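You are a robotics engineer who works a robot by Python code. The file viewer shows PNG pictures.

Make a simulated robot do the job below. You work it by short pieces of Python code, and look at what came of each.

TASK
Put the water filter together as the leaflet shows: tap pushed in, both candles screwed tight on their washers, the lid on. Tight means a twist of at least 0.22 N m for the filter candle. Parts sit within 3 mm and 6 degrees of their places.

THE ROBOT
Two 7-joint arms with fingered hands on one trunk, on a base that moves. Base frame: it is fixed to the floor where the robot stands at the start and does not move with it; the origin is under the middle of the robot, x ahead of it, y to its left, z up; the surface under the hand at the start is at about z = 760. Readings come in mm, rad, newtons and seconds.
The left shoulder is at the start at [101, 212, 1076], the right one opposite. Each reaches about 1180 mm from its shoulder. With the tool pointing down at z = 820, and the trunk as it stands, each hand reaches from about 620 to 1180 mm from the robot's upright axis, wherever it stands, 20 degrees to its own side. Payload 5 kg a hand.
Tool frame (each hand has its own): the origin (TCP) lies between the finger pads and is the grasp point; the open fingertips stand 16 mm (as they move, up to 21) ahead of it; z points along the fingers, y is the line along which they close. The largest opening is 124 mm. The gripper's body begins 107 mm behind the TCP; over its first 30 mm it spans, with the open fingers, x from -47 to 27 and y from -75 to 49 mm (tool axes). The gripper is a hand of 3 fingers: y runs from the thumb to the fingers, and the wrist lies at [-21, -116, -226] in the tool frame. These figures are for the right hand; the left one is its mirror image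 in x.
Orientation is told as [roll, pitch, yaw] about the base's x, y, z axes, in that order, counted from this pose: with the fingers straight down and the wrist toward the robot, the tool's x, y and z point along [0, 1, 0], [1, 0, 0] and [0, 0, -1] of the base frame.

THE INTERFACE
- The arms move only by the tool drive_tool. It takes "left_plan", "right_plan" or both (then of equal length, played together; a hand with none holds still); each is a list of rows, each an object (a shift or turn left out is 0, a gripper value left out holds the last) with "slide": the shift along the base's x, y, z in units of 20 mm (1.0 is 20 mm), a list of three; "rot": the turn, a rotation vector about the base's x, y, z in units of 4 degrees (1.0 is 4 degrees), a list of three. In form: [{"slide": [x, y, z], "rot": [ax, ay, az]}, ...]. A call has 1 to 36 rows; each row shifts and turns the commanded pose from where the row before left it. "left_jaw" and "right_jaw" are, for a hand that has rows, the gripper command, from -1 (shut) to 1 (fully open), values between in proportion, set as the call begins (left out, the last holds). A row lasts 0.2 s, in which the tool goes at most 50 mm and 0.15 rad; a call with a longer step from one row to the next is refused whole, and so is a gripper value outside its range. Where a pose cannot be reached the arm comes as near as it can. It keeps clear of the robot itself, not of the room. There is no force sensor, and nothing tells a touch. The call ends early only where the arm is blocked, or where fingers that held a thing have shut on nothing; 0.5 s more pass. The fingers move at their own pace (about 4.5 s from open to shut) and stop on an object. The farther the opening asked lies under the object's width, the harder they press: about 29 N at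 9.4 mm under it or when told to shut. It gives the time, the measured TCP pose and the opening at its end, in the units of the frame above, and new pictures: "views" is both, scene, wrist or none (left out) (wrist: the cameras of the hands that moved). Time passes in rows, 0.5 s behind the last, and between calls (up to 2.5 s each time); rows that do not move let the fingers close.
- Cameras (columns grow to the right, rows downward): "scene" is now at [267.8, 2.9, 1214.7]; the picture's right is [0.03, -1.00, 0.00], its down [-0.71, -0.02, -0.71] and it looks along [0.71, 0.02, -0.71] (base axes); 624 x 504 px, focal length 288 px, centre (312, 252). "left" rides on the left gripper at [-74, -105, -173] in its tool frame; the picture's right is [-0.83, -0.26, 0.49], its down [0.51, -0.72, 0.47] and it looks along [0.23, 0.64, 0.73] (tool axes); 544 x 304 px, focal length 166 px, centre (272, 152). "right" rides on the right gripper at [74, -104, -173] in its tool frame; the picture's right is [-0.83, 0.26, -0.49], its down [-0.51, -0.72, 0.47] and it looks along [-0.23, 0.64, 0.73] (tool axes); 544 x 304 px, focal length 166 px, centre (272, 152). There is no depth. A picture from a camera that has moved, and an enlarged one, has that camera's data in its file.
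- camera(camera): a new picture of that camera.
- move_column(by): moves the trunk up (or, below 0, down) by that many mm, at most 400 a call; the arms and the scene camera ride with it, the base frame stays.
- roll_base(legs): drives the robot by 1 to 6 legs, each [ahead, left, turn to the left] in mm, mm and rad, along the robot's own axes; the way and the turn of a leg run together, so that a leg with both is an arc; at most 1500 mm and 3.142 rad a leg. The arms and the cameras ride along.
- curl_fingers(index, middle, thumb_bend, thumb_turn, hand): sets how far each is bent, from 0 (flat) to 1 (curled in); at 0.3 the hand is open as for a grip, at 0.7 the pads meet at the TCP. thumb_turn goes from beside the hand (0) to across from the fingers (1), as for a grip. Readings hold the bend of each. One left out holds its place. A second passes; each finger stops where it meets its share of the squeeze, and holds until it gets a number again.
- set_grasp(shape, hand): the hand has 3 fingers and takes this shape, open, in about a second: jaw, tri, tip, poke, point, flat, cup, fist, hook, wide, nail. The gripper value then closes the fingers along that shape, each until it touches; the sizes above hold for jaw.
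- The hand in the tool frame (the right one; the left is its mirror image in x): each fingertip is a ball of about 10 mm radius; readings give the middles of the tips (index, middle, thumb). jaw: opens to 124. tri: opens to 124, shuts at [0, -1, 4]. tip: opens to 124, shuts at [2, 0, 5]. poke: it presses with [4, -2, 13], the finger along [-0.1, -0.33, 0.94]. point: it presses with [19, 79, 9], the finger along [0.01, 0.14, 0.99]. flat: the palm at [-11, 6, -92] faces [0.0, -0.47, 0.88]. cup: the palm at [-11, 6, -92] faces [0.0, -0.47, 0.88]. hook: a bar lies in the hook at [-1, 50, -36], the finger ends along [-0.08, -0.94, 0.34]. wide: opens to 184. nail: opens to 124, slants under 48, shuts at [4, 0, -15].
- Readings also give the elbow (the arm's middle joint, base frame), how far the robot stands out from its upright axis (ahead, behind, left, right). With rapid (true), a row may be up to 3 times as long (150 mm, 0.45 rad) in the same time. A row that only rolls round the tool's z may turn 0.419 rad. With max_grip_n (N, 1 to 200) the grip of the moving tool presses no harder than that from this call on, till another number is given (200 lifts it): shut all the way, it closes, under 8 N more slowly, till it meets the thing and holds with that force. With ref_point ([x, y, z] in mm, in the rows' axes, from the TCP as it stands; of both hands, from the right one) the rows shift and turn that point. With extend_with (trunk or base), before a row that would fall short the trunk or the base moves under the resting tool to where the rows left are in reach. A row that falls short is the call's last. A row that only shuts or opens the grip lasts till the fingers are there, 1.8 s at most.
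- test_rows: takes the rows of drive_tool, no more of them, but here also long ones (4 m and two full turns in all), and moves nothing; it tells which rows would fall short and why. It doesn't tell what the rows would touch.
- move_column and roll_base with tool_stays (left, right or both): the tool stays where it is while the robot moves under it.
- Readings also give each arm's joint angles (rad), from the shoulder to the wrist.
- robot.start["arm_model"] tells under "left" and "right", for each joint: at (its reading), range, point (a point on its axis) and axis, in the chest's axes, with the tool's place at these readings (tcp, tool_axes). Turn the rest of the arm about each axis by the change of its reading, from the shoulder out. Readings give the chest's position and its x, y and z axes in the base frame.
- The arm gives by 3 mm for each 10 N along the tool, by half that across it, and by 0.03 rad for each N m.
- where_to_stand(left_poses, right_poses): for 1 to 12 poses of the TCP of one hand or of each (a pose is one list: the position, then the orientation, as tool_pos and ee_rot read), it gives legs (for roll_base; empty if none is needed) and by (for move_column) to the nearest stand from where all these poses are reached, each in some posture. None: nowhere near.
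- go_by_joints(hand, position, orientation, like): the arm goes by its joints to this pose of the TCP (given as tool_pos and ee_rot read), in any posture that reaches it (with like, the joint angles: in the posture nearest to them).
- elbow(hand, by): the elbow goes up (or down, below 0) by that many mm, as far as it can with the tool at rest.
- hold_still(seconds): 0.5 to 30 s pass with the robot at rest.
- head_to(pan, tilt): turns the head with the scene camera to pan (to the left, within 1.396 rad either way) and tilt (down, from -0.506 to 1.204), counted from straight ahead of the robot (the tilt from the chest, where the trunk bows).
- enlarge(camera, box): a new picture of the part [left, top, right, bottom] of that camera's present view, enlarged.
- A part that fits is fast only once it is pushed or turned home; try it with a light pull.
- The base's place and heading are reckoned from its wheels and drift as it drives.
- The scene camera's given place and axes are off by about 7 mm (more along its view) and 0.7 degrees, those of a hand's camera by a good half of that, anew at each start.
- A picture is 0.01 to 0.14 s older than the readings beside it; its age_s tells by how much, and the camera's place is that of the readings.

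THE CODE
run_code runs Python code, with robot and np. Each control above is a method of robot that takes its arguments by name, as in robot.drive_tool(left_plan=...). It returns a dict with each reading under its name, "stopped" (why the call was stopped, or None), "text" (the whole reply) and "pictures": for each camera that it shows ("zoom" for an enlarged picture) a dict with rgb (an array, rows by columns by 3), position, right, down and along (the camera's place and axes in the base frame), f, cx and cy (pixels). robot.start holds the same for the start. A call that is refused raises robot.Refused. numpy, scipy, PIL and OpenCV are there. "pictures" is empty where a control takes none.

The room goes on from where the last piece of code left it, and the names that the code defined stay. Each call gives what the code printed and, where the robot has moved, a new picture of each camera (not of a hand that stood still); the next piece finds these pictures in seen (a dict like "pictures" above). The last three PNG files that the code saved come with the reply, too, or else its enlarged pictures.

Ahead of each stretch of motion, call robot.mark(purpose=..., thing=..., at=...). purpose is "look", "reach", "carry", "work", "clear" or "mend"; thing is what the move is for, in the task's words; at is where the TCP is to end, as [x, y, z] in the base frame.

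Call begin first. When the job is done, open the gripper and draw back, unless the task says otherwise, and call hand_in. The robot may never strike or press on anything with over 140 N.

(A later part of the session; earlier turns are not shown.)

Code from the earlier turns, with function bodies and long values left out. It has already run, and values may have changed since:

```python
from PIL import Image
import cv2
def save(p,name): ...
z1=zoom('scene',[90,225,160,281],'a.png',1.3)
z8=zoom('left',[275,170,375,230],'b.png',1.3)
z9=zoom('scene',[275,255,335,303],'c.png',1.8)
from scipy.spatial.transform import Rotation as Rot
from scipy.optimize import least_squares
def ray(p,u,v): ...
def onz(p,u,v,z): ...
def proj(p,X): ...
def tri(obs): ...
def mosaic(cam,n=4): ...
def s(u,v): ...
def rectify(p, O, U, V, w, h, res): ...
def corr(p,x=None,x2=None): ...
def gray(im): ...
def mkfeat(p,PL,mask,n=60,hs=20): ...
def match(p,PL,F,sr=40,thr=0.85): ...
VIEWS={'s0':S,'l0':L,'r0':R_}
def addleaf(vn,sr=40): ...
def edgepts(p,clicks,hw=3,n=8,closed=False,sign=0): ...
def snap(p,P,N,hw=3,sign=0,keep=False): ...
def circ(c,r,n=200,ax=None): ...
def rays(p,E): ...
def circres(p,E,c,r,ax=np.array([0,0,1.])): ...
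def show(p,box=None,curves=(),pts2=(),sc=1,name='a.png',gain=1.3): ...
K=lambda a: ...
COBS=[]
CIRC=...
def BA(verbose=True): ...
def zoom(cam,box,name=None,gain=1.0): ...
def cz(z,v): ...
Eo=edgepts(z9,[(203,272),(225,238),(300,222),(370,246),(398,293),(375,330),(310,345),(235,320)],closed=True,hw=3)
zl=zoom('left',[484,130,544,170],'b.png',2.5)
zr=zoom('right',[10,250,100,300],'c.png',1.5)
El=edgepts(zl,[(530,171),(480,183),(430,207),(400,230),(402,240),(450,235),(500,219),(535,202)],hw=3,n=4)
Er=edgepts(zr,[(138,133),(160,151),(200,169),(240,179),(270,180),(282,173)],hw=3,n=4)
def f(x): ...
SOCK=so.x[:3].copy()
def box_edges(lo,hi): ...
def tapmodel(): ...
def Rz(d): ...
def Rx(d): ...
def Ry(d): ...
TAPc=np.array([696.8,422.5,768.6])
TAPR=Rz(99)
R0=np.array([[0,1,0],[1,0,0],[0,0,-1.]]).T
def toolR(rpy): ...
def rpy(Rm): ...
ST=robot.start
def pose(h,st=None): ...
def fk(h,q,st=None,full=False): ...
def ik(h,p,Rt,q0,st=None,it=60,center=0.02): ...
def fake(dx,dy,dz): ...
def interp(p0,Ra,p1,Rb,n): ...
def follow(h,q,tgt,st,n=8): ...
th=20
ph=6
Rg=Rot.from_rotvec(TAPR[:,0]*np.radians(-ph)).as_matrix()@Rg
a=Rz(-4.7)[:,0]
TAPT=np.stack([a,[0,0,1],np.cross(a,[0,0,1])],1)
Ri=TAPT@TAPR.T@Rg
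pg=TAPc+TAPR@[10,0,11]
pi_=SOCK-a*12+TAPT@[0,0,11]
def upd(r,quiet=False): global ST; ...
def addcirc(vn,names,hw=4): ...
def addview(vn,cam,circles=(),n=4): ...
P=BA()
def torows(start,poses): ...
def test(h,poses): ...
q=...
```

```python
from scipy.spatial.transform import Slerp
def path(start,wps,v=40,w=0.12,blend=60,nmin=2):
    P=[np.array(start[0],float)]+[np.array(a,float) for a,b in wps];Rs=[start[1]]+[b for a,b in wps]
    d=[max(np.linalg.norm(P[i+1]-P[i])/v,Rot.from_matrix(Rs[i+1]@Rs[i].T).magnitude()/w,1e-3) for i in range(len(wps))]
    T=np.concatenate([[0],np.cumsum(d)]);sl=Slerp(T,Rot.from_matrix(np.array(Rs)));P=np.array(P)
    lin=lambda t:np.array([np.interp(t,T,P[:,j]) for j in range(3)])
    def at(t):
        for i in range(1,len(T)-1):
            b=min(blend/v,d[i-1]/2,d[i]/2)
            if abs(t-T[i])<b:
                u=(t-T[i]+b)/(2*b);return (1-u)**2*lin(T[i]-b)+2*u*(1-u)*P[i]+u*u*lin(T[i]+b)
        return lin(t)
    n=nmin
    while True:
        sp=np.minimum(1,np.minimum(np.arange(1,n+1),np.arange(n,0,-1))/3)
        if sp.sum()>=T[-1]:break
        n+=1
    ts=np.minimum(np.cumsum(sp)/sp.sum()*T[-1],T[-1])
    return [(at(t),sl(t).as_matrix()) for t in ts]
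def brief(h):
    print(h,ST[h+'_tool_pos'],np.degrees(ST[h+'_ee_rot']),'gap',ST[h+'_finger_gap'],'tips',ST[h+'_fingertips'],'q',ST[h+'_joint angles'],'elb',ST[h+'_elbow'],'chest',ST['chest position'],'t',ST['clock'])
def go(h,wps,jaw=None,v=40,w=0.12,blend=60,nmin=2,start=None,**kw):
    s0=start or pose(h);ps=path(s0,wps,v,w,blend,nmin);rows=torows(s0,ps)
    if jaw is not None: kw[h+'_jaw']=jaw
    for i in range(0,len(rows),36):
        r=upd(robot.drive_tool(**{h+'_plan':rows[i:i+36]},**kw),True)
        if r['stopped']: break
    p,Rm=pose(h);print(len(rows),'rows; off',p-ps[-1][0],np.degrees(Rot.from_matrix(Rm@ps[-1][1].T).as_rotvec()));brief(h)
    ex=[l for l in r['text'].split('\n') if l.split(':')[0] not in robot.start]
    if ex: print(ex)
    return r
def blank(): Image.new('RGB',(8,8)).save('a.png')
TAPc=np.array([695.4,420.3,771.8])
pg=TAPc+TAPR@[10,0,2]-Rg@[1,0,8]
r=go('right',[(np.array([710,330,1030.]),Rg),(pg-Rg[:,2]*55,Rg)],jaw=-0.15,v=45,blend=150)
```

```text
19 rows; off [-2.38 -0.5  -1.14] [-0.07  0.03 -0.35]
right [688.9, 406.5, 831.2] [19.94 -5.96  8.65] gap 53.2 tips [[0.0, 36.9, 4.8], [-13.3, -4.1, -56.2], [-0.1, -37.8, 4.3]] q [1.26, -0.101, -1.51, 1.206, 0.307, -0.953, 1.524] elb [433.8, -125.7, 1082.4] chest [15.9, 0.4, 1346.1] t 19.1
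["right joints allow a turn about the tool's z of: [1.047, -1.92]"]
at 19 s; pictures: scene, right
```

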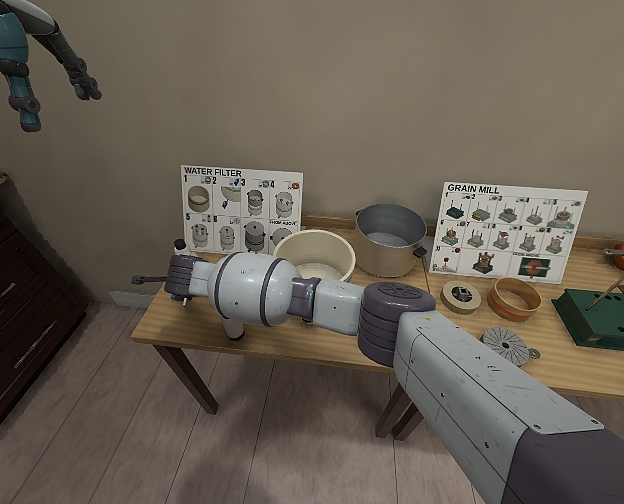

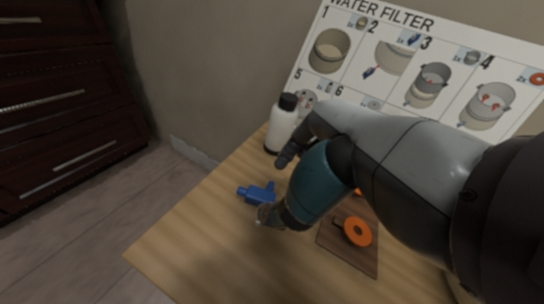

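```python
p=addview('r1','right');P=BA(False);addcirc('r1',['w1'],3);P=BA(False)
print({v:VIEWS[v]['dv'] for v in VIEWS});print(P['tabcorner'])
def zat(cam,X,size,name=None,gain=1.3):
    p=robot.camera(camera=cam)['pictures'][cam];p['cam']=cam;q=corr(p);u,v=proj(q,np.array(X,float))
    H,W=p['rgb'].shape[:2];w=max(size*p['f']/((np.array(X)-q['position'])@q['along']),W/8);w=min(w,W);h=w*H/W
    l=np.clip(u-w/2,0,W-w);t=np.clip(v-h/2,0,H-h)
    return zoom(cam,[l,t,l+w,t+h],name,gain)
def tapmodel():
    m=box_edges([-22,-12,-11],[22,12,11])+box_edges([-13.5,12,-7],[-6.5,38,7])
    m+=[circ([22,0,0],7,40,[1,0,0]),circ([38,0,0],6.5,40,[1,0,0]),circ([-10,-34,0],6,40,[0,1,0]),circ([-10,-12,0],7.5,40,[0,1,0])]
    return m
zt=zat('right',TAPc,150)
A_,B_,C_=cz(z1,'s0'),cz(z8,'l0'),cz(zt,'r1')
cur=[c@TAPR.T+TAPc for c in tapmodel()]
def stack(ims,name='a.png',horiz=False):
    if horiz:
        H=max(i.shape[0] for i in ims);o=np.hstack([np.pad(i,((0,H-i.shape[0]),(0,0),(0,0))) for i in ims])
    else:
        W=max(i.shape[1] for i in ims);o=np.vstack([np.pad(i,((0,0),(0,W-i.shape[1]),(0,0))) for i in ims])
    Image.fromarray(o).save(name)
stack([show(A_,(100,130,500,430),cur,sc=1.5,name=None),show(B_,(140,110,340,255),cur,sc=3,name=None),show(C_,None,cur,sc=1.5,name=None)])
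```

```text
r1 [39, 0]
scene [ 1.5  -4.58 -0.04  5.56 -1.05 -2.48] [1.33 1.7  1.68 0.97 1.21 1.16]
left [-0.8  -1.17 -0.81 -1.62  1.91  1.77] [1.36 1.64 1.75 1.07 1.28 1.23]
right [-0.82  3.24 -1.05 -2.44 -3.42  0.07] [1.42 1.56 1.89 1.35 1.07 1.1 ]
crock [730.8   16.27 929.89 115.77] [1.85 1.46 1.86 0.13]
pot [ 910.17 -229.6   909.11  111.92] [1.94 1.67 1.94 0.18]
lid [ 620.18 -220.34  771.01  115.11] [1.86 1.54 2.02 0.15]
w1 [714.71 269.11 781.19  20.87] [1.9  1.44 1.99 0.12]
w2 [806.45 268.79 780.8   20.92] [1.94 1.48 1.98 0.11]
scene [ 1.58 -4.61 -0.02  5.55 -1.1  -2.48] [1.28 1.7  1.66 0.97 1.18 1.13]
left [-0.7  -1.21 -0.85 -1.65  1.83  1.74] [1.29 1.64 1.74 1.05 1.25 1.2 ]
right [-0.8   3.3  -1.03 -2.33 -3.36  0.08] [1.41 1.55 1.88 1.31 1.04 1.09]
crock [730.79  16.22 929.92 115.76] [1.84 1.44 1.86 0.13]
pot [ 910.16 -229.63  909.13  111.91] [1.94 1.67 1.94 0.18]
lid [ 620.2  -220.38  771.04  115.1 ] [1.85 1.53 2.02 0.14]
w1 [714.67 269.02 781.32  20.93] [1.89 1.4  1.98 0.09]
w2 [806.44 268.73 780.83  20.92] [1.93 1.46 1.98 0.11]
{'s0': array([ 0.  , -0.01,  0.01, -0.16, -0.07,  0.1 ]), 'l0': array([ 0.11, -0.07, -0.04, -0.05, -0.17,  0.33]), 'r0': array([-0.02,  0.  , -0.06,  0.09, -0.03, -0.14]), 's1': array([ 0.01, -0.01, -0.01,  0.24,  0.06, -0.14]), 'l1': array([-0.12,  0.05,  0.04, -0.03,  0.26, -0.24]), 'r1': array([ 0.01,  0.05,  0.05, -0.2 , -0.14,  0.14])}
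[559.02 528.62 761.27]
at 19 s; pictures: a.png
```

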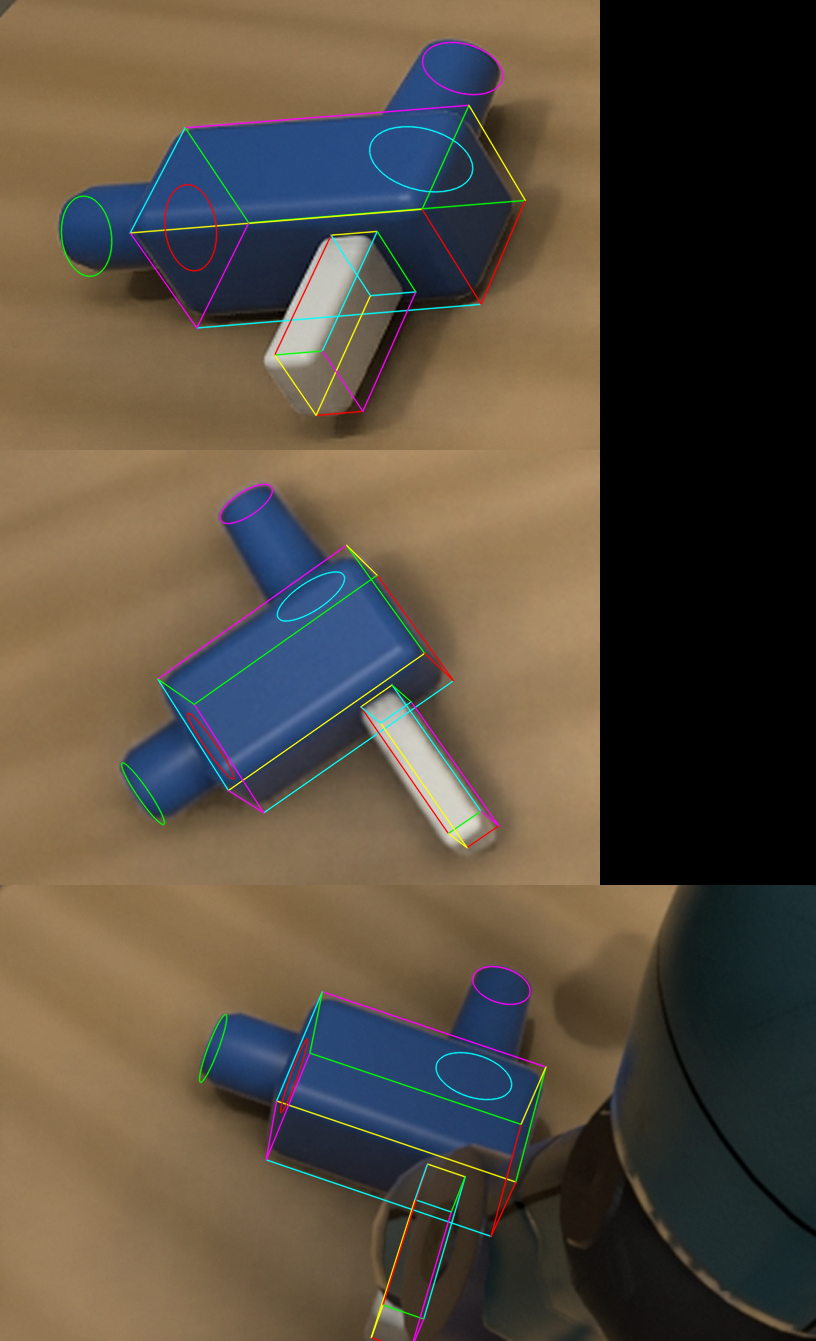

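```python
TAPc=np.array([694.9,420.0,772.5]);TAPR=Rz(98.7)
Rg=Rot.from_rotvec(TAPR[:,0]*np.radians(-3)).as_matrix()@Rz(8.7)@Rx(20)@R0
PIN=np.array([0.5,-0.4,4.8])
pg=TAPc+TAPR@[11,0,2.5]-Rg@PIN
robot.mark(purpose='reach',thing='tap',at=list(pg))
r=go('right',[(pg+[0,2,28],Rg),(pg,Rg)],jaw=-0.3,v=14,blend=15)
def tips(h):
    p,Rm=pose(h);return np.array(ST[h+'_fingertips'])@Rm.T+p
def balls(h,q,r=10.5): return [circ(t,r,30,t-q['position']) for t in tips(h)]
cur=[c@TAPR.T+TAPc for c in tapmodel()]
za=corr(zat('right',TAPc,120));zb=corr(zat('left',TAPc,150))
stack([show(za,None,cur+balls('right',za),sc=1.5,name=None,gain=1.8),show(zb,None,cur+balls('right',zb),sc=1.5,name=None,gain=1.8)])
print((tips('right')-TAPc)@TAPR)
```

```text
7 rows; off [ 2.07 -2.21 15.85] [0.99 1.4  0.57]
right [695.8, 426.6, 795.2] [21.2  -1.78  9.22] gap 43.8 tips [[1.0, 31.4, 4.8], [-12.8, -3.2, -57.2], [3.2, -27.1, 2.4]] q [1.244, -0.187, -1.511, 1.011, 0.407, -0.846, 1.452] elb [421.1, -86.5, 1088.0] chest [12.7, -2.5, 1346.2] t 21.0
["right joints allow a turn about the tool's z of: [0.698, -0.698]"]
[[  9.34 -33.37  19.56]
 [-26.27   2.52  71.28]
 [  9.99  25.2   20.78]]
at 21 s; pictures: scene, right, left, a.png
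```

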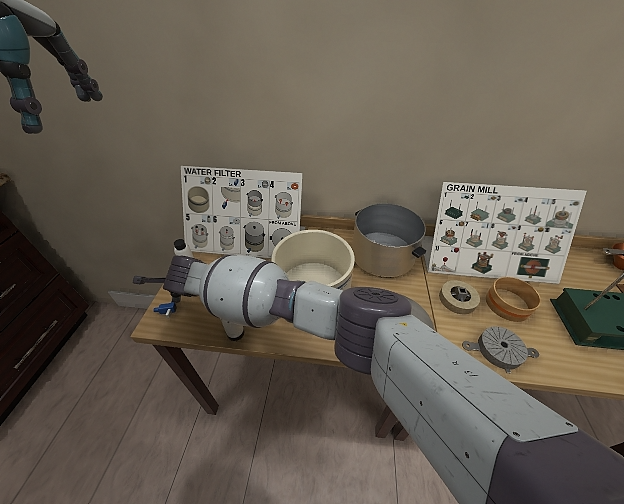

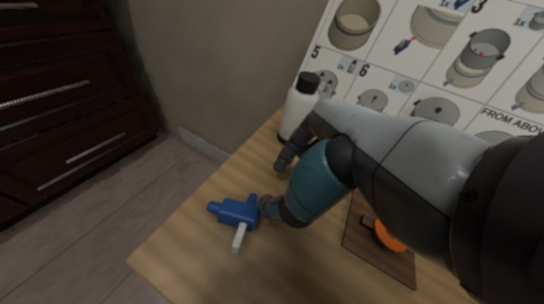

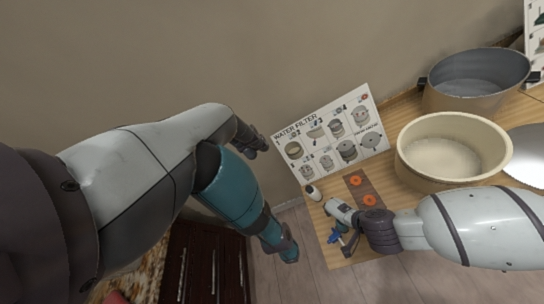

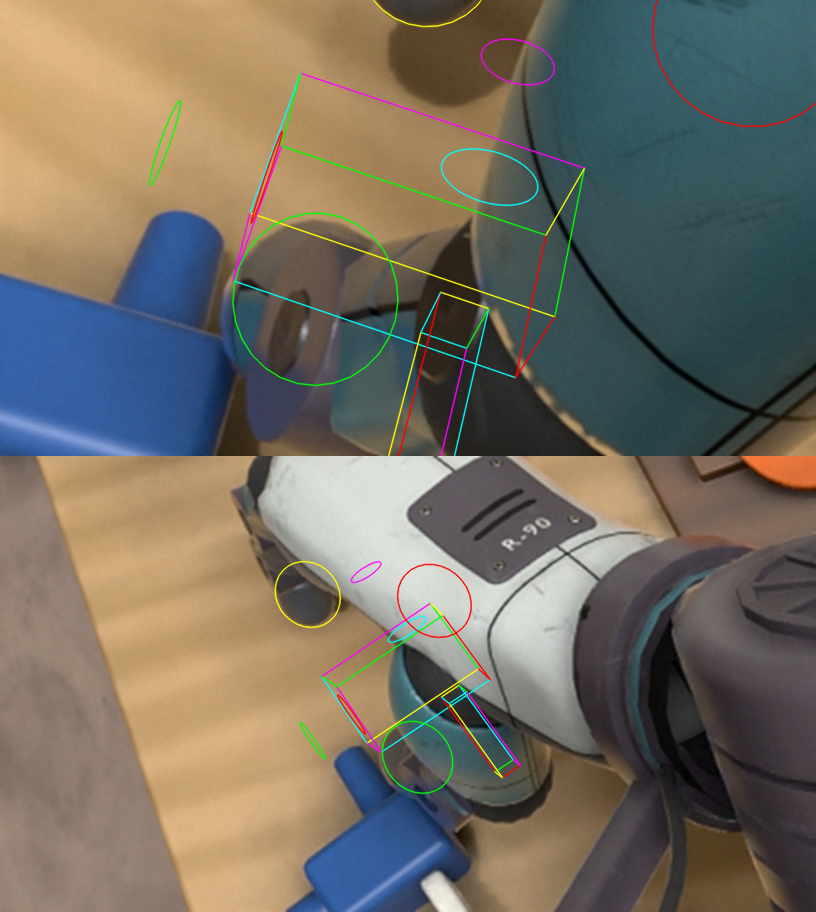

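```python
print(r['text'])
za=corr(zat('right',[660,445,780],200));zb=corr(zat('left',[660,440,780],250));zc=corr(zat('scene',[660,430,790],250))
stack([show(za,None,balls('right',za),sc=1.3,name=None,gain=1.6),show(zb,None,balls('right',zb),sc=1.3,name=None,gain=1.5),show(zc,None,balls('right',zc),sc=1.15,name=None,gain=1.6)])
print(za['age_s'],zb['age_s'])
```

```text
clock: 21.0
left_tool_pos: [642.1, 413.4, 1347.0]
left_ee_rot: [0.002, -0.001, 0.0]
left_finger_gap: 123.5
left_shape: jaw
left_bend: [0.3, 0.3, 0.3, 0.97]
left_fingertips: [[-8.1, 70.3, 4.5], [15.6, 71.4, 5.7], [0.1, -72.2, 1.4]]
left_joint angles: [1.332, 0.995, -0.319, 1.911, 1.114, -1.878, 0.482]
left_elbow: [289.7, 606.5, 1235.3]
right_tool_pos: [695.8, 426.6, 795.2]
right_ee_rot: [0.37, -0.031, 0.161]
right_finger_gap: 43.8
right_shape: tip
right_bend: [0.55, 0.93, 0.56, 1.0]
right_fingertips: [[1.0, 31.4, 4.8], [-12.8, -3.2, -57.2], [3.2, -27.1, 2.4]]
right_joint angles: [1.244, -0.187, -1.511, 1.011, 0.407, -0.846, 1.452]
right_elbow: [421.1, -86.5, 1088.0]
right joints allow a turn about the tool's z of: [0.698, -0.698]
trunk travel left (down, up): [-525.0, 39.0]
robot x, y, heading: [-2.0, -2.8, -0.001]
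stands out: [757.0, 260.0, 699.0, 292.0]
chest position: [12.7, -2.5, 1346.2]
chest axes: [[0.9651, 0.0003, -0.262], [0.0003, 1.0, 0.0023], [0.262, -0.0023, 0.9651]]
head pan, tilt: [0.033, 0.785]
0.017 0.023
at 21 s; pictures: a.png
```

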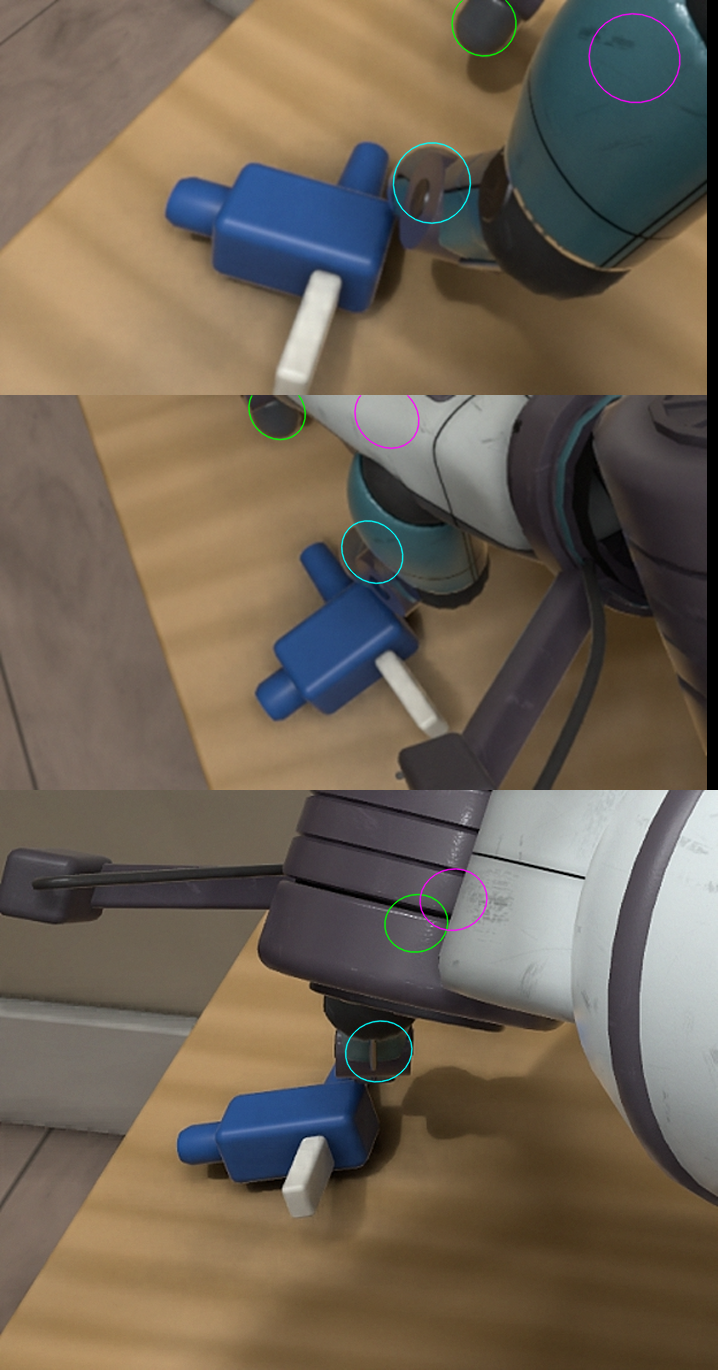

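```python
def blue_edge(p,step=4):
    im=cv2.GaussianBlur(p['rgb'].astype(np.float32),(0,0),0.7);R,G,B=im[...,0],im[...,1],im[...,2]
    m=((B>R*1.0)&(cv2.dilate(((B>1.7*R)&(B>1.35*G)&(B>20)).astype(np.uint8),np.ones((5,5)))>0)).astype(np.uint8)
    m=cv2.morphologyEx(m,cv2.MORPH_OPEN,np.ones((3,3)))
    cs,_=cv2.findContours(m,cv2.RETR_EXTERNAL,cv2.CHAIN_APPROX_NONE);out=[]
    for c in cs:
        if cv2.contourArea(c)<150: continue
        c=c[:,0].astype(float)+.5;t=np.roll(c,-3,0)-np.roll(c,3,0);N=np.stack([t[:,1],-t[:,0]],1);N/=np.linalg.norm(N,axis=1)[:,None]+1e-9
        out.append(snap(p,c[::step],N[::step],2.5))
    return np.vstack(out)
TS=np.array([22,12,11,3,38,7,6,-10,34,7.5,6.])
def tapsdf(X,s):
    q=np.abs(X)-(s[:3]-s[3]);d=np.linalg.norm(np.maximum(q,0),axis=-1)+np.minimum(q.max(-1),0)-s[3]
    def cyl(ax,rad,lo,hi,r):
        a=np.maximum(lo-ax,ax-hi);b=rad-r
        return np.hypot(np.maximum(a,0),np.maximum(b,0))+np.minimum(np.maximum(a,b),0)
    d1=cyl(X[...,0],np.hypot(X[...,1],X[...,2]),0,s[4],s[5]+(s[6]-s[5])*np.clip((X[...,0]-s[4]+3)/3,0,1))
    d2=cyl(-X[...,1],np.hypot(X[...,0]-s[7],X[...,2]),0,s[8],s[9]+(s[10]-s[9])*np.clip((-X[...,1]-12)/22,0,1))
    return np.minimum(d,np.minimum(d1,d2))
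def fittap(views,c0,Rm0,shape=False):
    global TS
    D=[]
    for q in views:
        E=blue_edge(q);q['E']=E;d=rays(q,E);d/=np.linalg.norm(d,axis=1)[:,None]
        t=((c0-q['position'])@d.T)[:,None]+np.arange(-50,50,0.7);D.append(q['position']+d[:,None]*t[...,None])
    D=np.vstack(D)
    def f(x):
        Rm=Rot.from_rotvec(x[3:6]/50).as_matrix()@Rm0
        return tapsdf((D-c0-x[:3])@Rm,x[6:] if shape else TS).min(1)
    x=np.concatenate([np.zeros(6),TS]) if shape else np.zeros(6)
    for fs in (3,1,0.3): x=least_squares(f,x,loss='cauchy',f_scale=fs,diff_step=None,max_nfev=30).x
    if shape: TS=x[6:];print(TS)
    print('tap fit med',np.median(abs(f(x))))
    return c0+x[:3],Rot.from_rotvec(x[3:6]/50).as_matrix()@Rm0
c,Rm=fittap([A_,B_,C_],TAPc,TAPR,True);print(c,Rot.from_matrix(Rm).as_euler('xyz',degrees=True))
c0,e=tri([(za,232,180),(zb,265,193),(zc,260,297)]);print(c0,e)
c,Rm=fittap([za,zb,zc],c0,TAPR);print(c,Rot.from_matrix(Rm).as_euler('xyz',degrees=True))
cur=[a@Rm.T+c for a in tapmodel()]
stack([show(z,None,cur,[z['E']],name=None) for z in (za,zb)],horiz=True)
```

```text
[ 22.16  10.73   9.95 -44.57  37.72   6.6    5.7  -10.6   33.46   7.34   5.79]
tap fit med 0.1289873181132677
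[695.43 420.76 773.61] [ 1.03  0.1  99.11]
[647.02 453.2  773.78] [0.68, 0.37, 0.49]
tap fit med 0.6772489685825178
[646.47 452.46 775.42] [ 14.58   1.09 101.86]
at 21 s; pictures: a.png
```

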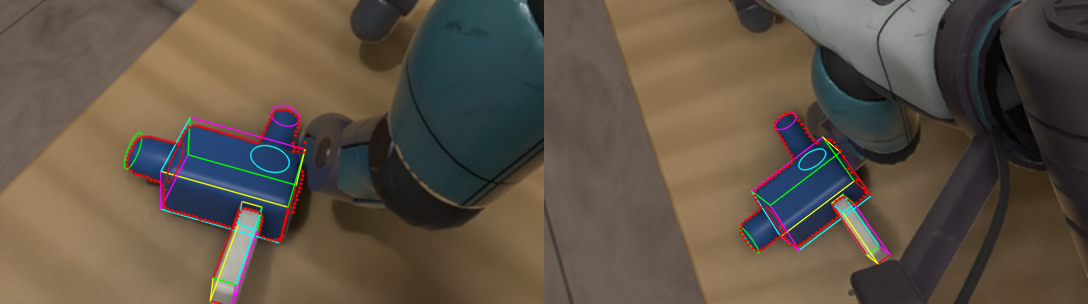

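```python
TS=np.array([22,12,11,3,37.7,6.7,5.7,-10.5,33.5,7.3,5.8])
TAPc=np.array([647.5,452,772.5]);TAPR=Rz(100.5)
Rg_old,pg_old=Rg,pg
Rg=Rot.from_rotvec(TAPR[:,0]*np.radians(-3)).as_matrix()@Rz(10.5)@Rx(20)@R0
pg=TAPc+TAPR@[11,0,2.5]-Rg@PIN
robot.mark(purpose='mend',thing='tap',at=list(pg+[0,0,36]))
r=go('right',[(pg_old+[0,0,38],Rg_old),(pg+[0,0,36],Rg)],jaw=-0.22,v=18,blend=10,start=(pg_old,Rg_old))
def blue_edge(p,step=4):
    im=cv2.GaussianBlur(p['rgb'].astype(np.float32),(0,0),0.7);R,G,B=im[...,0],im[...,1],im[...,2]
    m=((B>1.45*R)&(B>1.25*G)&(B>15)).astype(np.uint8)
    m=cv2.morphologyEx(m,cv2.MORPH_OPEN,np.ones((5,5)));m=cv2.morphologyEx(m,cv2.MORPH_CLOSE,np.ones((7,7)))
    cs,_=cv2.findContours(m,cv2.RETR_EXTERNAL,cv2.CHAIN_APPROX_NONE);out=[]
    for c in cs:
        if cv2.contourArea(c)<150: continue
        c=c[:,0].astype(float)+.5;t=np.roll(c,-3,0)-np.roll(c,3,0);N=np.stack([t[:,1],-t[:,0]],1);N/=np.linalg.norm(N,axis=1)[:,None]+1e-9
        out.append(snap(p,c[::step],N[::step],3))
    return np.vstack(out)
za=corr(zat('right',TAPc,150));zb=corr(zat('left',TAPc,150));zc=corr(zat('scene',TAPc,150))
c,Rm=fittap([za,zb,zc],TAPc,TAPR);print(c,Rot.from_matrix(Rm).as_euler('xyz',degrees=True))
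cur=[a@Rm.T+c for a in tapmodel()]
stack([show(z,None,cur,[z['E']],name=None) for z in (za,zb,zc)],horiz=True)
```

```text
8 rows; off [ 1.65 -0.57  0.15] [0.01 0.26 0.16]
right [647.7, 460.2, 815.5] [20.05 -2.75 10.66] gap 49.4 tips [[0.0, 32.8, 4.6], [-12.6, -3.8, -55.6], [-0.2, -35.2, 3.1]] q [1.232, -0.209, -1.522, 1.115, 0.342, -0.955, 1.499] elb [411.8, -78.4, 1079.9] chest [15.5, -0.3, 1345.7] t 23.6
["right joints allow a turn about the tool's z of: [0.698, -0.873]"]
tap fit med 1.14596050912817
[636.89 450.79 772.68] [ -3.18  -2.77 102.14]
at 24 s; pictures: scene, right, left, a.png
```

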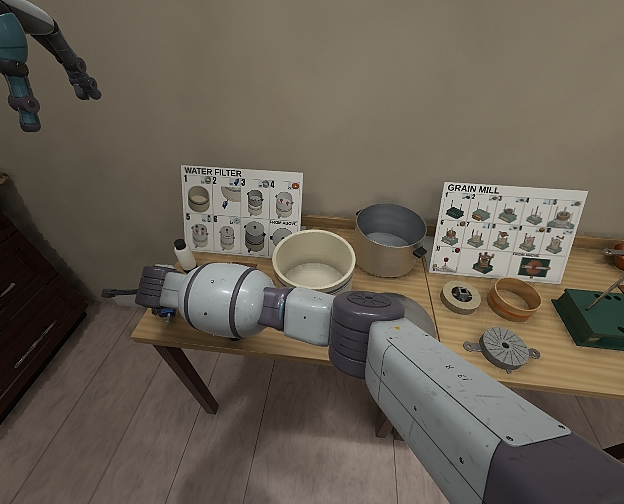

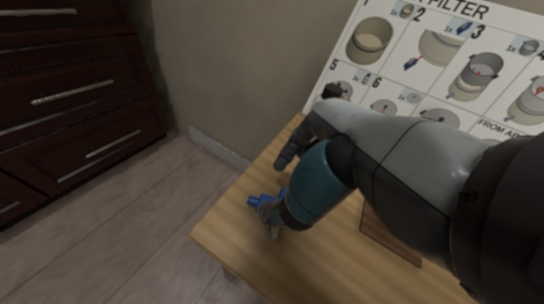

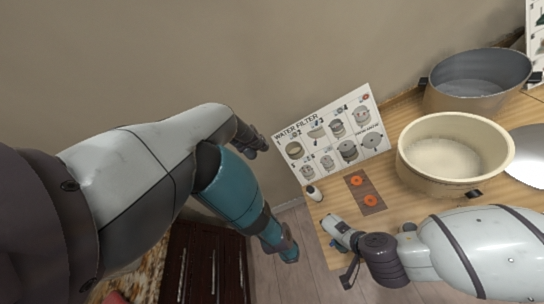

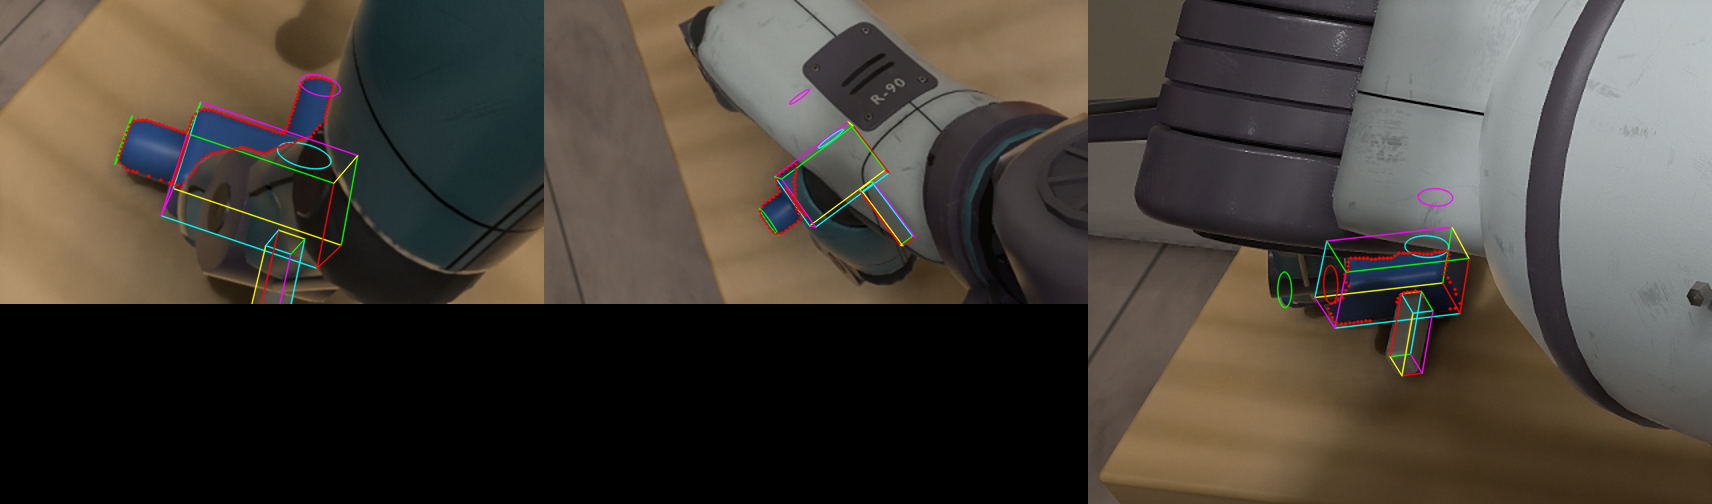

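```python
def fittap(views,c0,Rm0,sig=(20,20,20,20,20,20)):
    D=[]
    for q in views:
        E=blue_edge(q,2);q['E']=E;d=rays(q,E);d/=np.linalg.norm(d,axis=1)[:,None]
        t=((c0-q['position'])@d.T)[:,None]+np.arange(-50,50,0.7);D.append(q['position']+d[:,None]*t[...,None])
    D=np.vstack(D);x=np.zeros(6)
    for fs in (2,.7,0.25):
        def f(x):
            Rm=Rot.from_rotvec(np.radians(x[3:6])).as_matrix()@Rm0
            r=tapsdf((D-c0-x[:3])@Rm,TS).min(1);s_=np.where(r>0,2*fs,min(fs,.4))
            return np.concatenate([np.sign(r)*s_*np.sqrt(np.log1p((r/s_)**2))/.5,x/sig])
        x=least_squares(f,x,max_nfev=30).x
    print('tap inliers',np.mean(abs(f(x))<.6))
    return c0+x[:3],Rot.from_rotvec(np.radians(x[3:6])).as_matrix()@Rm0
za=corr(zat('right',c,150));zb=corr(zat('left',c,150));zc=corr(zat('scene',c,150))
c,Rm=fittap([za,zb,zc],np.array([637,451,772.8]),Rz(101),(20,20,.3,.05,.05,20));print(c,Rot.from_matrix(Rm).as_euler('xyz',degrees=True))
cur=[a@Rm.T+c for a in tapmodel()]
stack([show(za,(90,40,400,304),cur,sc=2,name=None),show(zc,(160,180,420,400),cur,sc=2.4,name=None,gain=2)],horiz=True)
```

```text
tap inliers 0.3851063829787234
[636.71 451.1  773.1 ] [ -0.01  -0.   101.31]
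at 24 s; pictures: a.png
```

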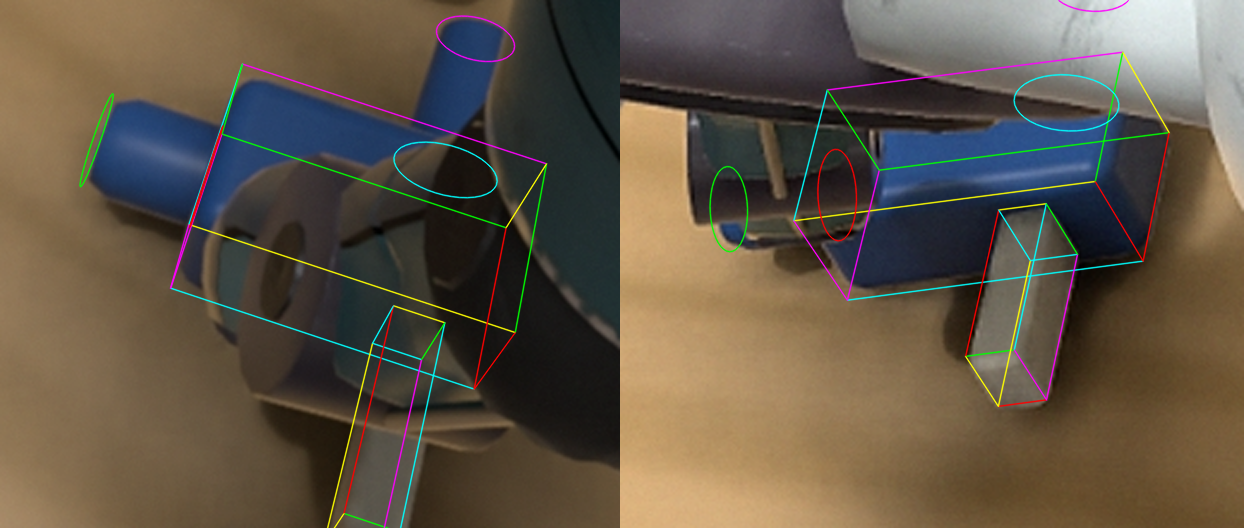

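```python
TAPc=np.array([636.3,451.2,772.8]);TAPR=Rz(101.3)
Rg=Rot.from_rotvec(TAPR[:,0]*np.radians(-3)).as_matrix()@Rz(11.3)@Rx(20)@R0
PIN=np.array([0.3,-1,4.2])
pg=TAPc+TAPR@[11,0,2.3]-Rg@PIN
robot.mark(purpose='reach',thing='tap',at=list(pg))
r=go('right',[(pg+[0,0,21],Rg)],v=14)
za=corr(zat('right',TAPc,150));c,Rm=fittap([za],TAPc,TAPR,(20,20,.1,.05,.05,5));print(c,Rot.from_matrix(Rm).as_euler('xyz',degrees=True))
if np.linalg.norm(c-TAPc)<2.5:
    r=go('right',[(pg,Rg)],v=9)
    za=corr(zat('right',TAPc,150))
zc=corr(zat('scene',TAPc,150))
cur=[a@TAPR.T+TAPc for a in tapmodel()]
stack([show(za,None,cur+balls('right',za),sc=1.7,name=None),show(zc,(160,140,420,400),cur+balls('right',zc),sc=2,name=None,gain=2)],horiz=True)
print((tips('right')-TAPc)@TAPR)
```

```text
4 rows; off [1.44 0.94 1.51] [ 0.06 -0.32 -0.18]
right [636.7, 461.4, 801.5] [20.   -3.32 11.12] gap 49.4 tips [[0.0, 32.8, 4.6], [-12.6, -3.8, -55.6], [-0.2, -35.2, 3.1]] q [1.208, -0.204, -1.534, 1.124, 0.304, -0.946, 1.515] elb [407.8, -78.2, 1069.0] chest [15.4, -0.3, 1345.7] t 24.9
["right joints allow a turn about the tool's z of: [0.698, -0.873]"]
tap inliers 0.548
[635.36 450.81 772.76] [ -0.    -0.   101.65]
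5 rows; off [-0.86  0.34 -0.59] [0.06 0.27 0.39]
right [634.4, 460.8, 778.4] [20.11 -2.75 11.69] gap 49.2 tips [[0.0, 32.8, 4.6], [-12.6, -3.8, -55.6], [-0.2, -35.2, 3.1]] q [1.194, -0.213, -1.553, 1.079, 0.309, -0.901, 1.513] elb [401.8, -73.4, 1067.7] chest [15.2, -0.5, 1345.7] t 26.1
["right joints allow a turn about the tool's z of: [0.698, -1.047]"]
[[ 11.59 -32.98   2.86]
 [-21.2    5.87  53.24]
 [ 10.43  35.     0.93]]
at 26 s; pictures: scene, right, a.png
```

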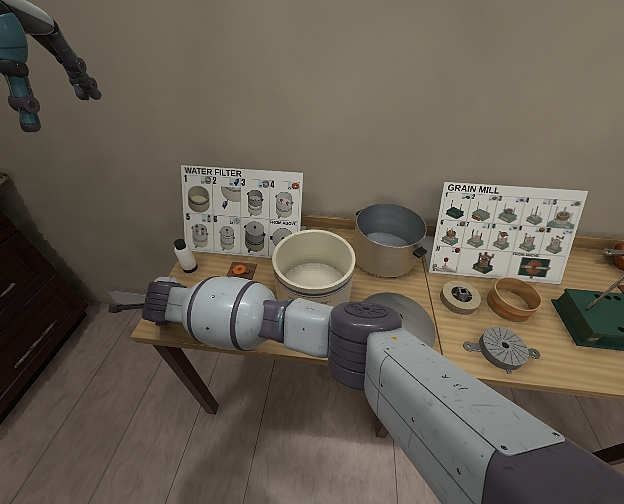

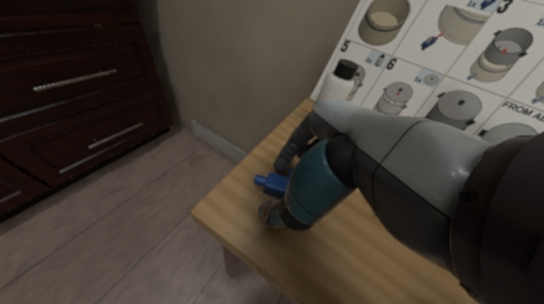

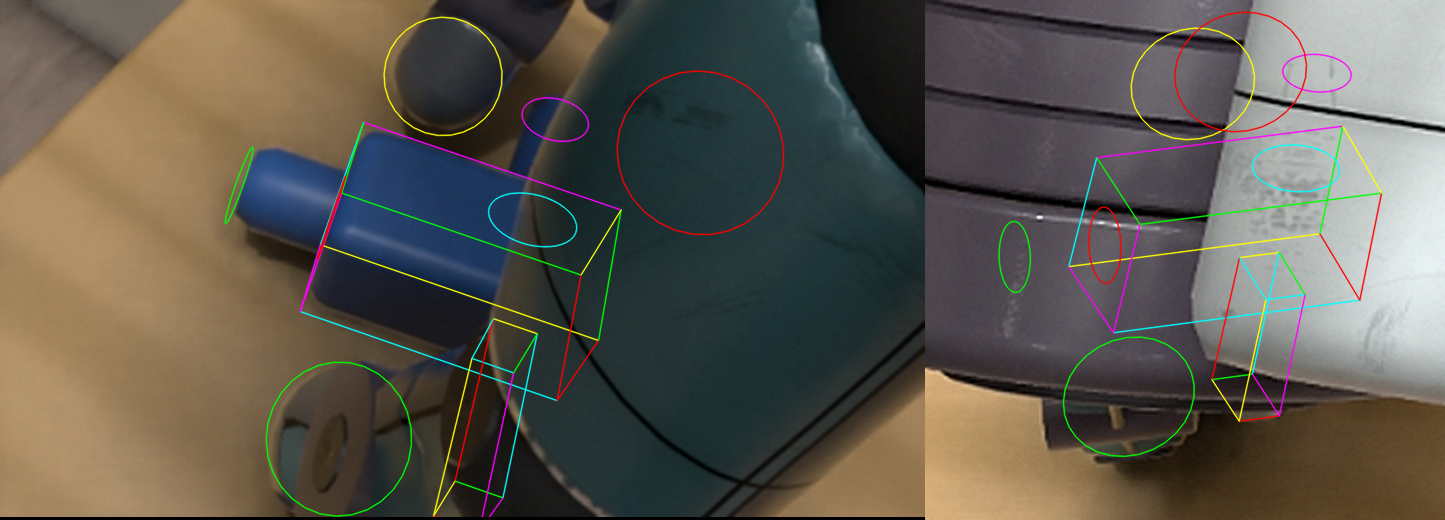

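```python
def grip(h,jaw,n=1,**kw):
    r=upd(robot.drive_tool(**{h+'_plan':[{}]*n,h+'_jaw':jaw},**kw),True);brief(h)
    ex=[l for l in r['text'].split('\n') if l.split(':')[0] not in robot.start]
    if ex: print(ex)
    return r
r=grip('right',-1,max_grip_n=25)
za=corr(zat('right',TAPc,150))
show(za,None,cur+balls('right',za),sc=1.5);print((tips('right')-TAPc)@TAPR)
```

```text
right [635.4, 459.5, 777.8] [20.11 -2.75 11.69] gap 19.0 tips [[3.5, 15.8, 5.4], [-12.9, -4.7, -64.0], [0.4, -22.6, 3.2]] q [1.194, -0.213, -1.553, 1.08, 0.307, -0.901, 1.513] elb [403.5, -76.6, 1065.2] chest [15.4, -0.3, 1345.7] t 28.2
["right joints allow a turn about the tool's z of: [0.698, -1.047]"]
[[ 13.57 -16.68   1.9 ]
 [-25.85   6.39  60.37]
 [  9.64  21.7    1.05]]
at 28 s; pictures: scene, right, a.png
```

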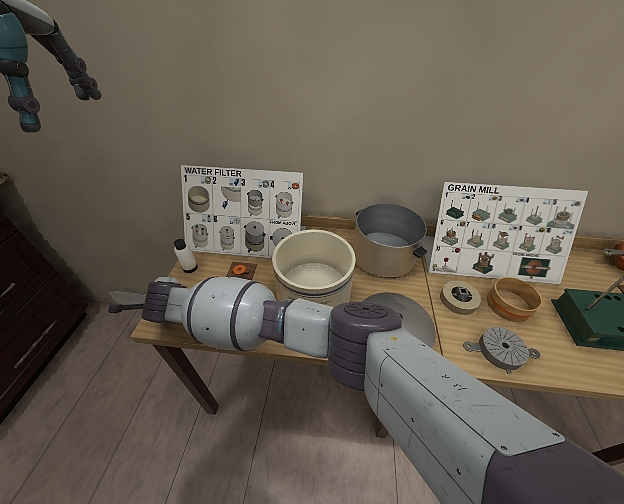

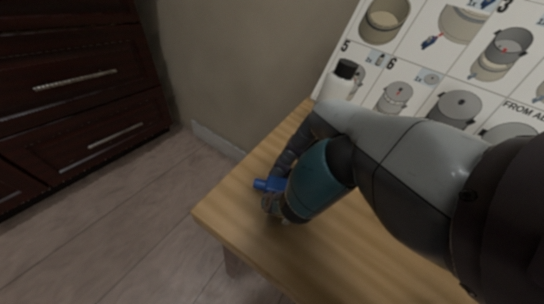

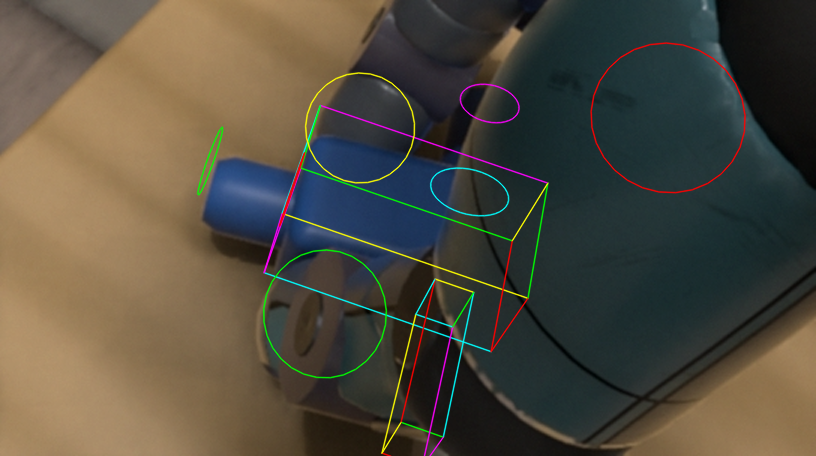

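```python
def fitsock():
    def f(x):
        ax=np.array([np.cos(x[4]),np.sin(x[4]),0])
        return np.concatenate([circres(cz(z,v),E,x[:3],x[3],ax) for z,v,E in((z9,'s0',Eo),(zl,'l0',El),(zr,'r0',Er))])
    so=least_squares(f,[597,27,815,17,-0.08],loss='soft_l1');d=CIRC['crock'][:2]-so.x[:2]
    print(so.x,np.degrees(so.x[4]),np.degrees(np.arctan2(d[1],d[0])));return so.x[:3]
SOCK=fitsock()
c,Rm=fittap([za],TAPc+[-2.5,-1,0],Rz(105),(5,5,.5,1,1,8));print(c,Rot.from_matrix(Rm).as_euler('xyz',degrees=True))
p0,Rt=pose('right');TH=(Rt.T@(c-p0),Rt.T@Rm)
AX=Rz(-4.7)[:,0];TAPT=np.stack([AX,[0,0,1],np.cross(AX,[0,0,1])],1)
def tappose(d):  # d: depth of the plug's tip in the socket
    Rt=TAPT@TH[1].T;return SOCK+AX*(d-37.7)-Rt@TH[0],Rt
pp,Rp=tappose(-22);print(pp,Rp)
Rmid=interp(p0,Rt,pp,Rp,4)[2][1]
wps=[(p0+[0,0,60],Rt),(np.array([600,390,985.]),Rt),(np.array([535,60,985.]),Rmid),(pp+[-12,0,40],Rp),(pp,Rp)]
test('right',wps)
robot.mark(purpose='carry',thing='tap',at=list(tappose(0)[0]))
r=go('right',wps,v=35,blend=90)
def seetap(cams=('right','left','scene'),sig=(5,5,5,8,8,8),c0=None):
    p0,Rt=pose('right');c,Rm=c0 or (p0+Rt@TH[0],Rt@TH[1])
    zs=[corr(zat(k,c+Rm[:,0]*18,150)) for k in cams]
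    c,Rm=fittap(zs,c,Rm,sig)
    print('tip in socket frame (along, up, right)',(c+Rm[:,0]*37.7-SOCK)@TAPT,'rot (roll,yaw,pitch)',np.degrees(Rot.from_matrix(TAPT.T@Rm).as_rotvec()))
    cur=[a@Rm.T+c for a in tapmodel()]+[circ(SOCK,16.6,50,AX),circ(SOCK,7.3,50,AX)]
    ims=[show(z,None,cur,sc=1.5 if z['cam']!='scene' else 1.8,name=None,gain=1.6) for z in zs]
    stack([np.vstack(ims[:-1]),ims[-1]],horiz=True)
    return c,Rm,zs
c,Rm,zs=seetap()
```

```text
[597.31  27.42 818.42  16.56  -0.07] -4.258775671061893 -4.798632853160682
tap inliers 0.5674418604651162
[634.78 449.35 772.48] [ -0.16   0.61 106.58]
[546.82  26.14 814.91] [[ 0.9  -0.09  0.42]
 [-0.43 -0.04  0.9 ]
 [-0.06 -1.   -0.07]]
every row is in reach
right fingertips at the last pose, as now bent (base frame): [[549.0, 29.0, 799.0], [508.0, -26.0, 825.0], [549.0, 30.0, 838.0]]
30 rows; off [-1.72  1.86  0.99] [ 0.04 -0.1   0.08]
right [545.1, 28.0, 815.9] [ -42.06   84.57 -157.28] gap 17.4 tips [[1.3, 16.0, 5.3], [-12.9, -2.2, -71.3], [0.5, -23.1, 4.3]] q [0.405, 0.607, -0.7, 1.974, 0.935, -0.873, 2.709] elb [120.0, -463.4, 945.0] chest [15.4, -0.3, 1345.8] t 35.2
["right joints allow a turn about the tool's z of: [1.92, -2.269]"]
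tap inliers 0.35198821796759944
tip in socket frame (along, up, right) [-24.61   1.27  -1.69] rot (roll,yaw,pitch) [-1.62 -1.08 -1.81]
at 35 s; pictures: scene, right, a.png
```

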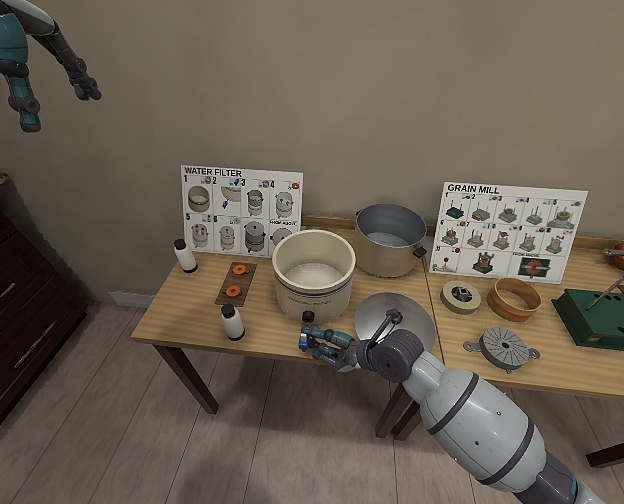

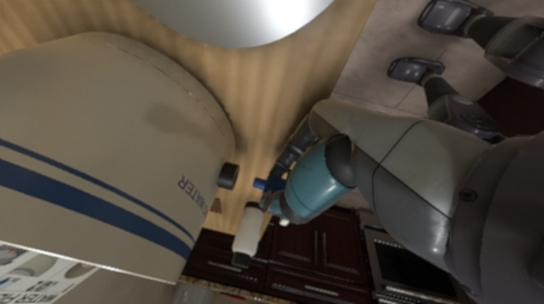

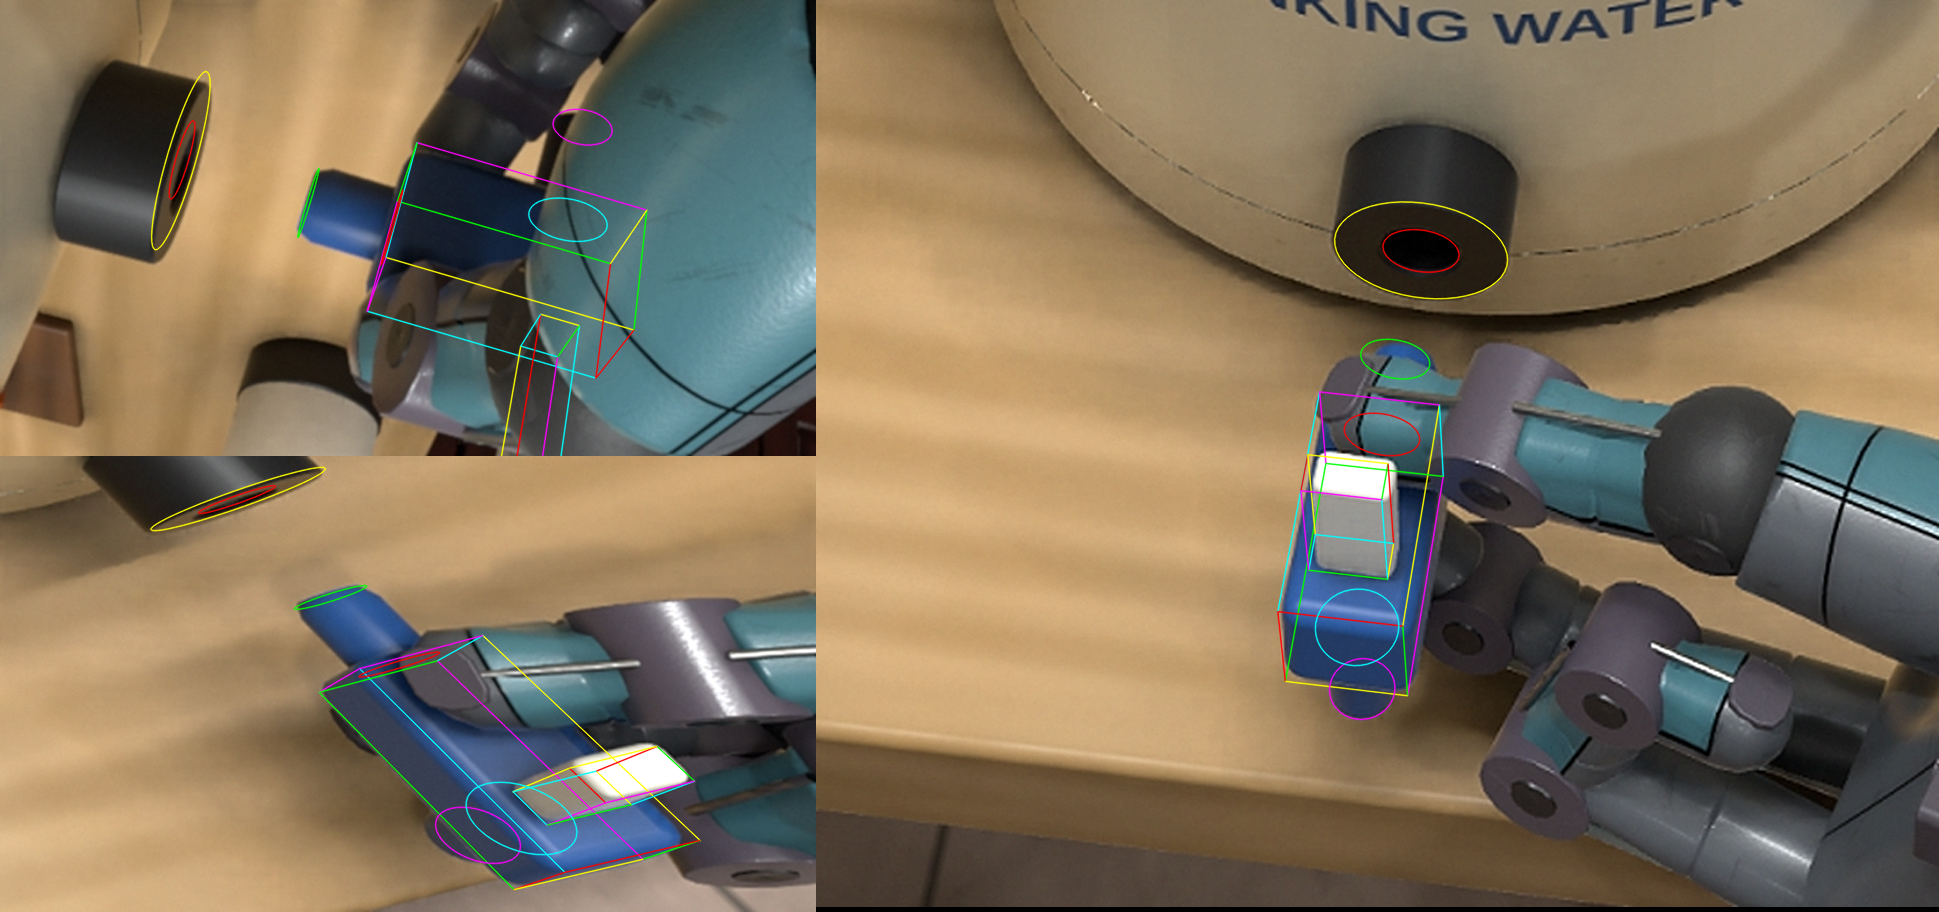

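```python
Rm=TAPT@Rot.from_rotvec(np.radians([-0.8,-1.0,-1.3])).as_matrix();tip=SOCK+TAPT@[-24.6,1.3,-1.3];c=tip-Rm[:,0]*37.7
p0,Rt=pose('right');TH=(Rt.T@(c-p0),Rt.T@Rm)
r=go('right',[tappose(-1.5)],v=8)
c,Rm,zs=seetap(sig=(3,3,3,2,2,2))
def crop(z,X,mm):
    u,v=proj(z,X);h=mm/2*z['f']/((X-z['position'])@z['along']);return (u-h,v-h*.8,u+h,v+h*.8)
def closeups(zs,X,mm,cur=(),W=480,gain=1.7,name='a.png'):
    ims=[]
    for z in zs:
        b=crop(z,X,mm);ims.append(show(z,b,cur,sc=W/(b[2]-b[0]),name=None,gain=gain))
    stack(ims,name,horiz=True)
closeups(zs,SOCK,60,[np.array([SOCK-AX*30,SOCK+AX*20])])
```

```text
5 rows; off [ 1.03 -1.78 -1.11] [-0.19  0.45  0.03]
right [569.2, 22.6, 812.8] [ -43.43   85.6  -157.62] gap 17.3 tips [[3.4, 16.4, 5.0], [-12.9, -2.2, -71.3], [-0.1, -23.1, 4.4]] q [0.445, 0.602, -0.702, 1.915, 1.005, -0.857, 2.632] elb [135.6, -463.5, 946.2] chest [15.0, -0.2, 1345.7] t 36.7
["right joints allow a turn about the tool's z of: [1.92, -6.283]"]
tap inliers 0.28319783197831977
tip in socket frame (along, up, right) [-1.28 -0.89  0.69] rot (roll,yaw,pitch) [-2.14 -0.1   0.01]
at 37 s; pictures: scene, right, a.png
```

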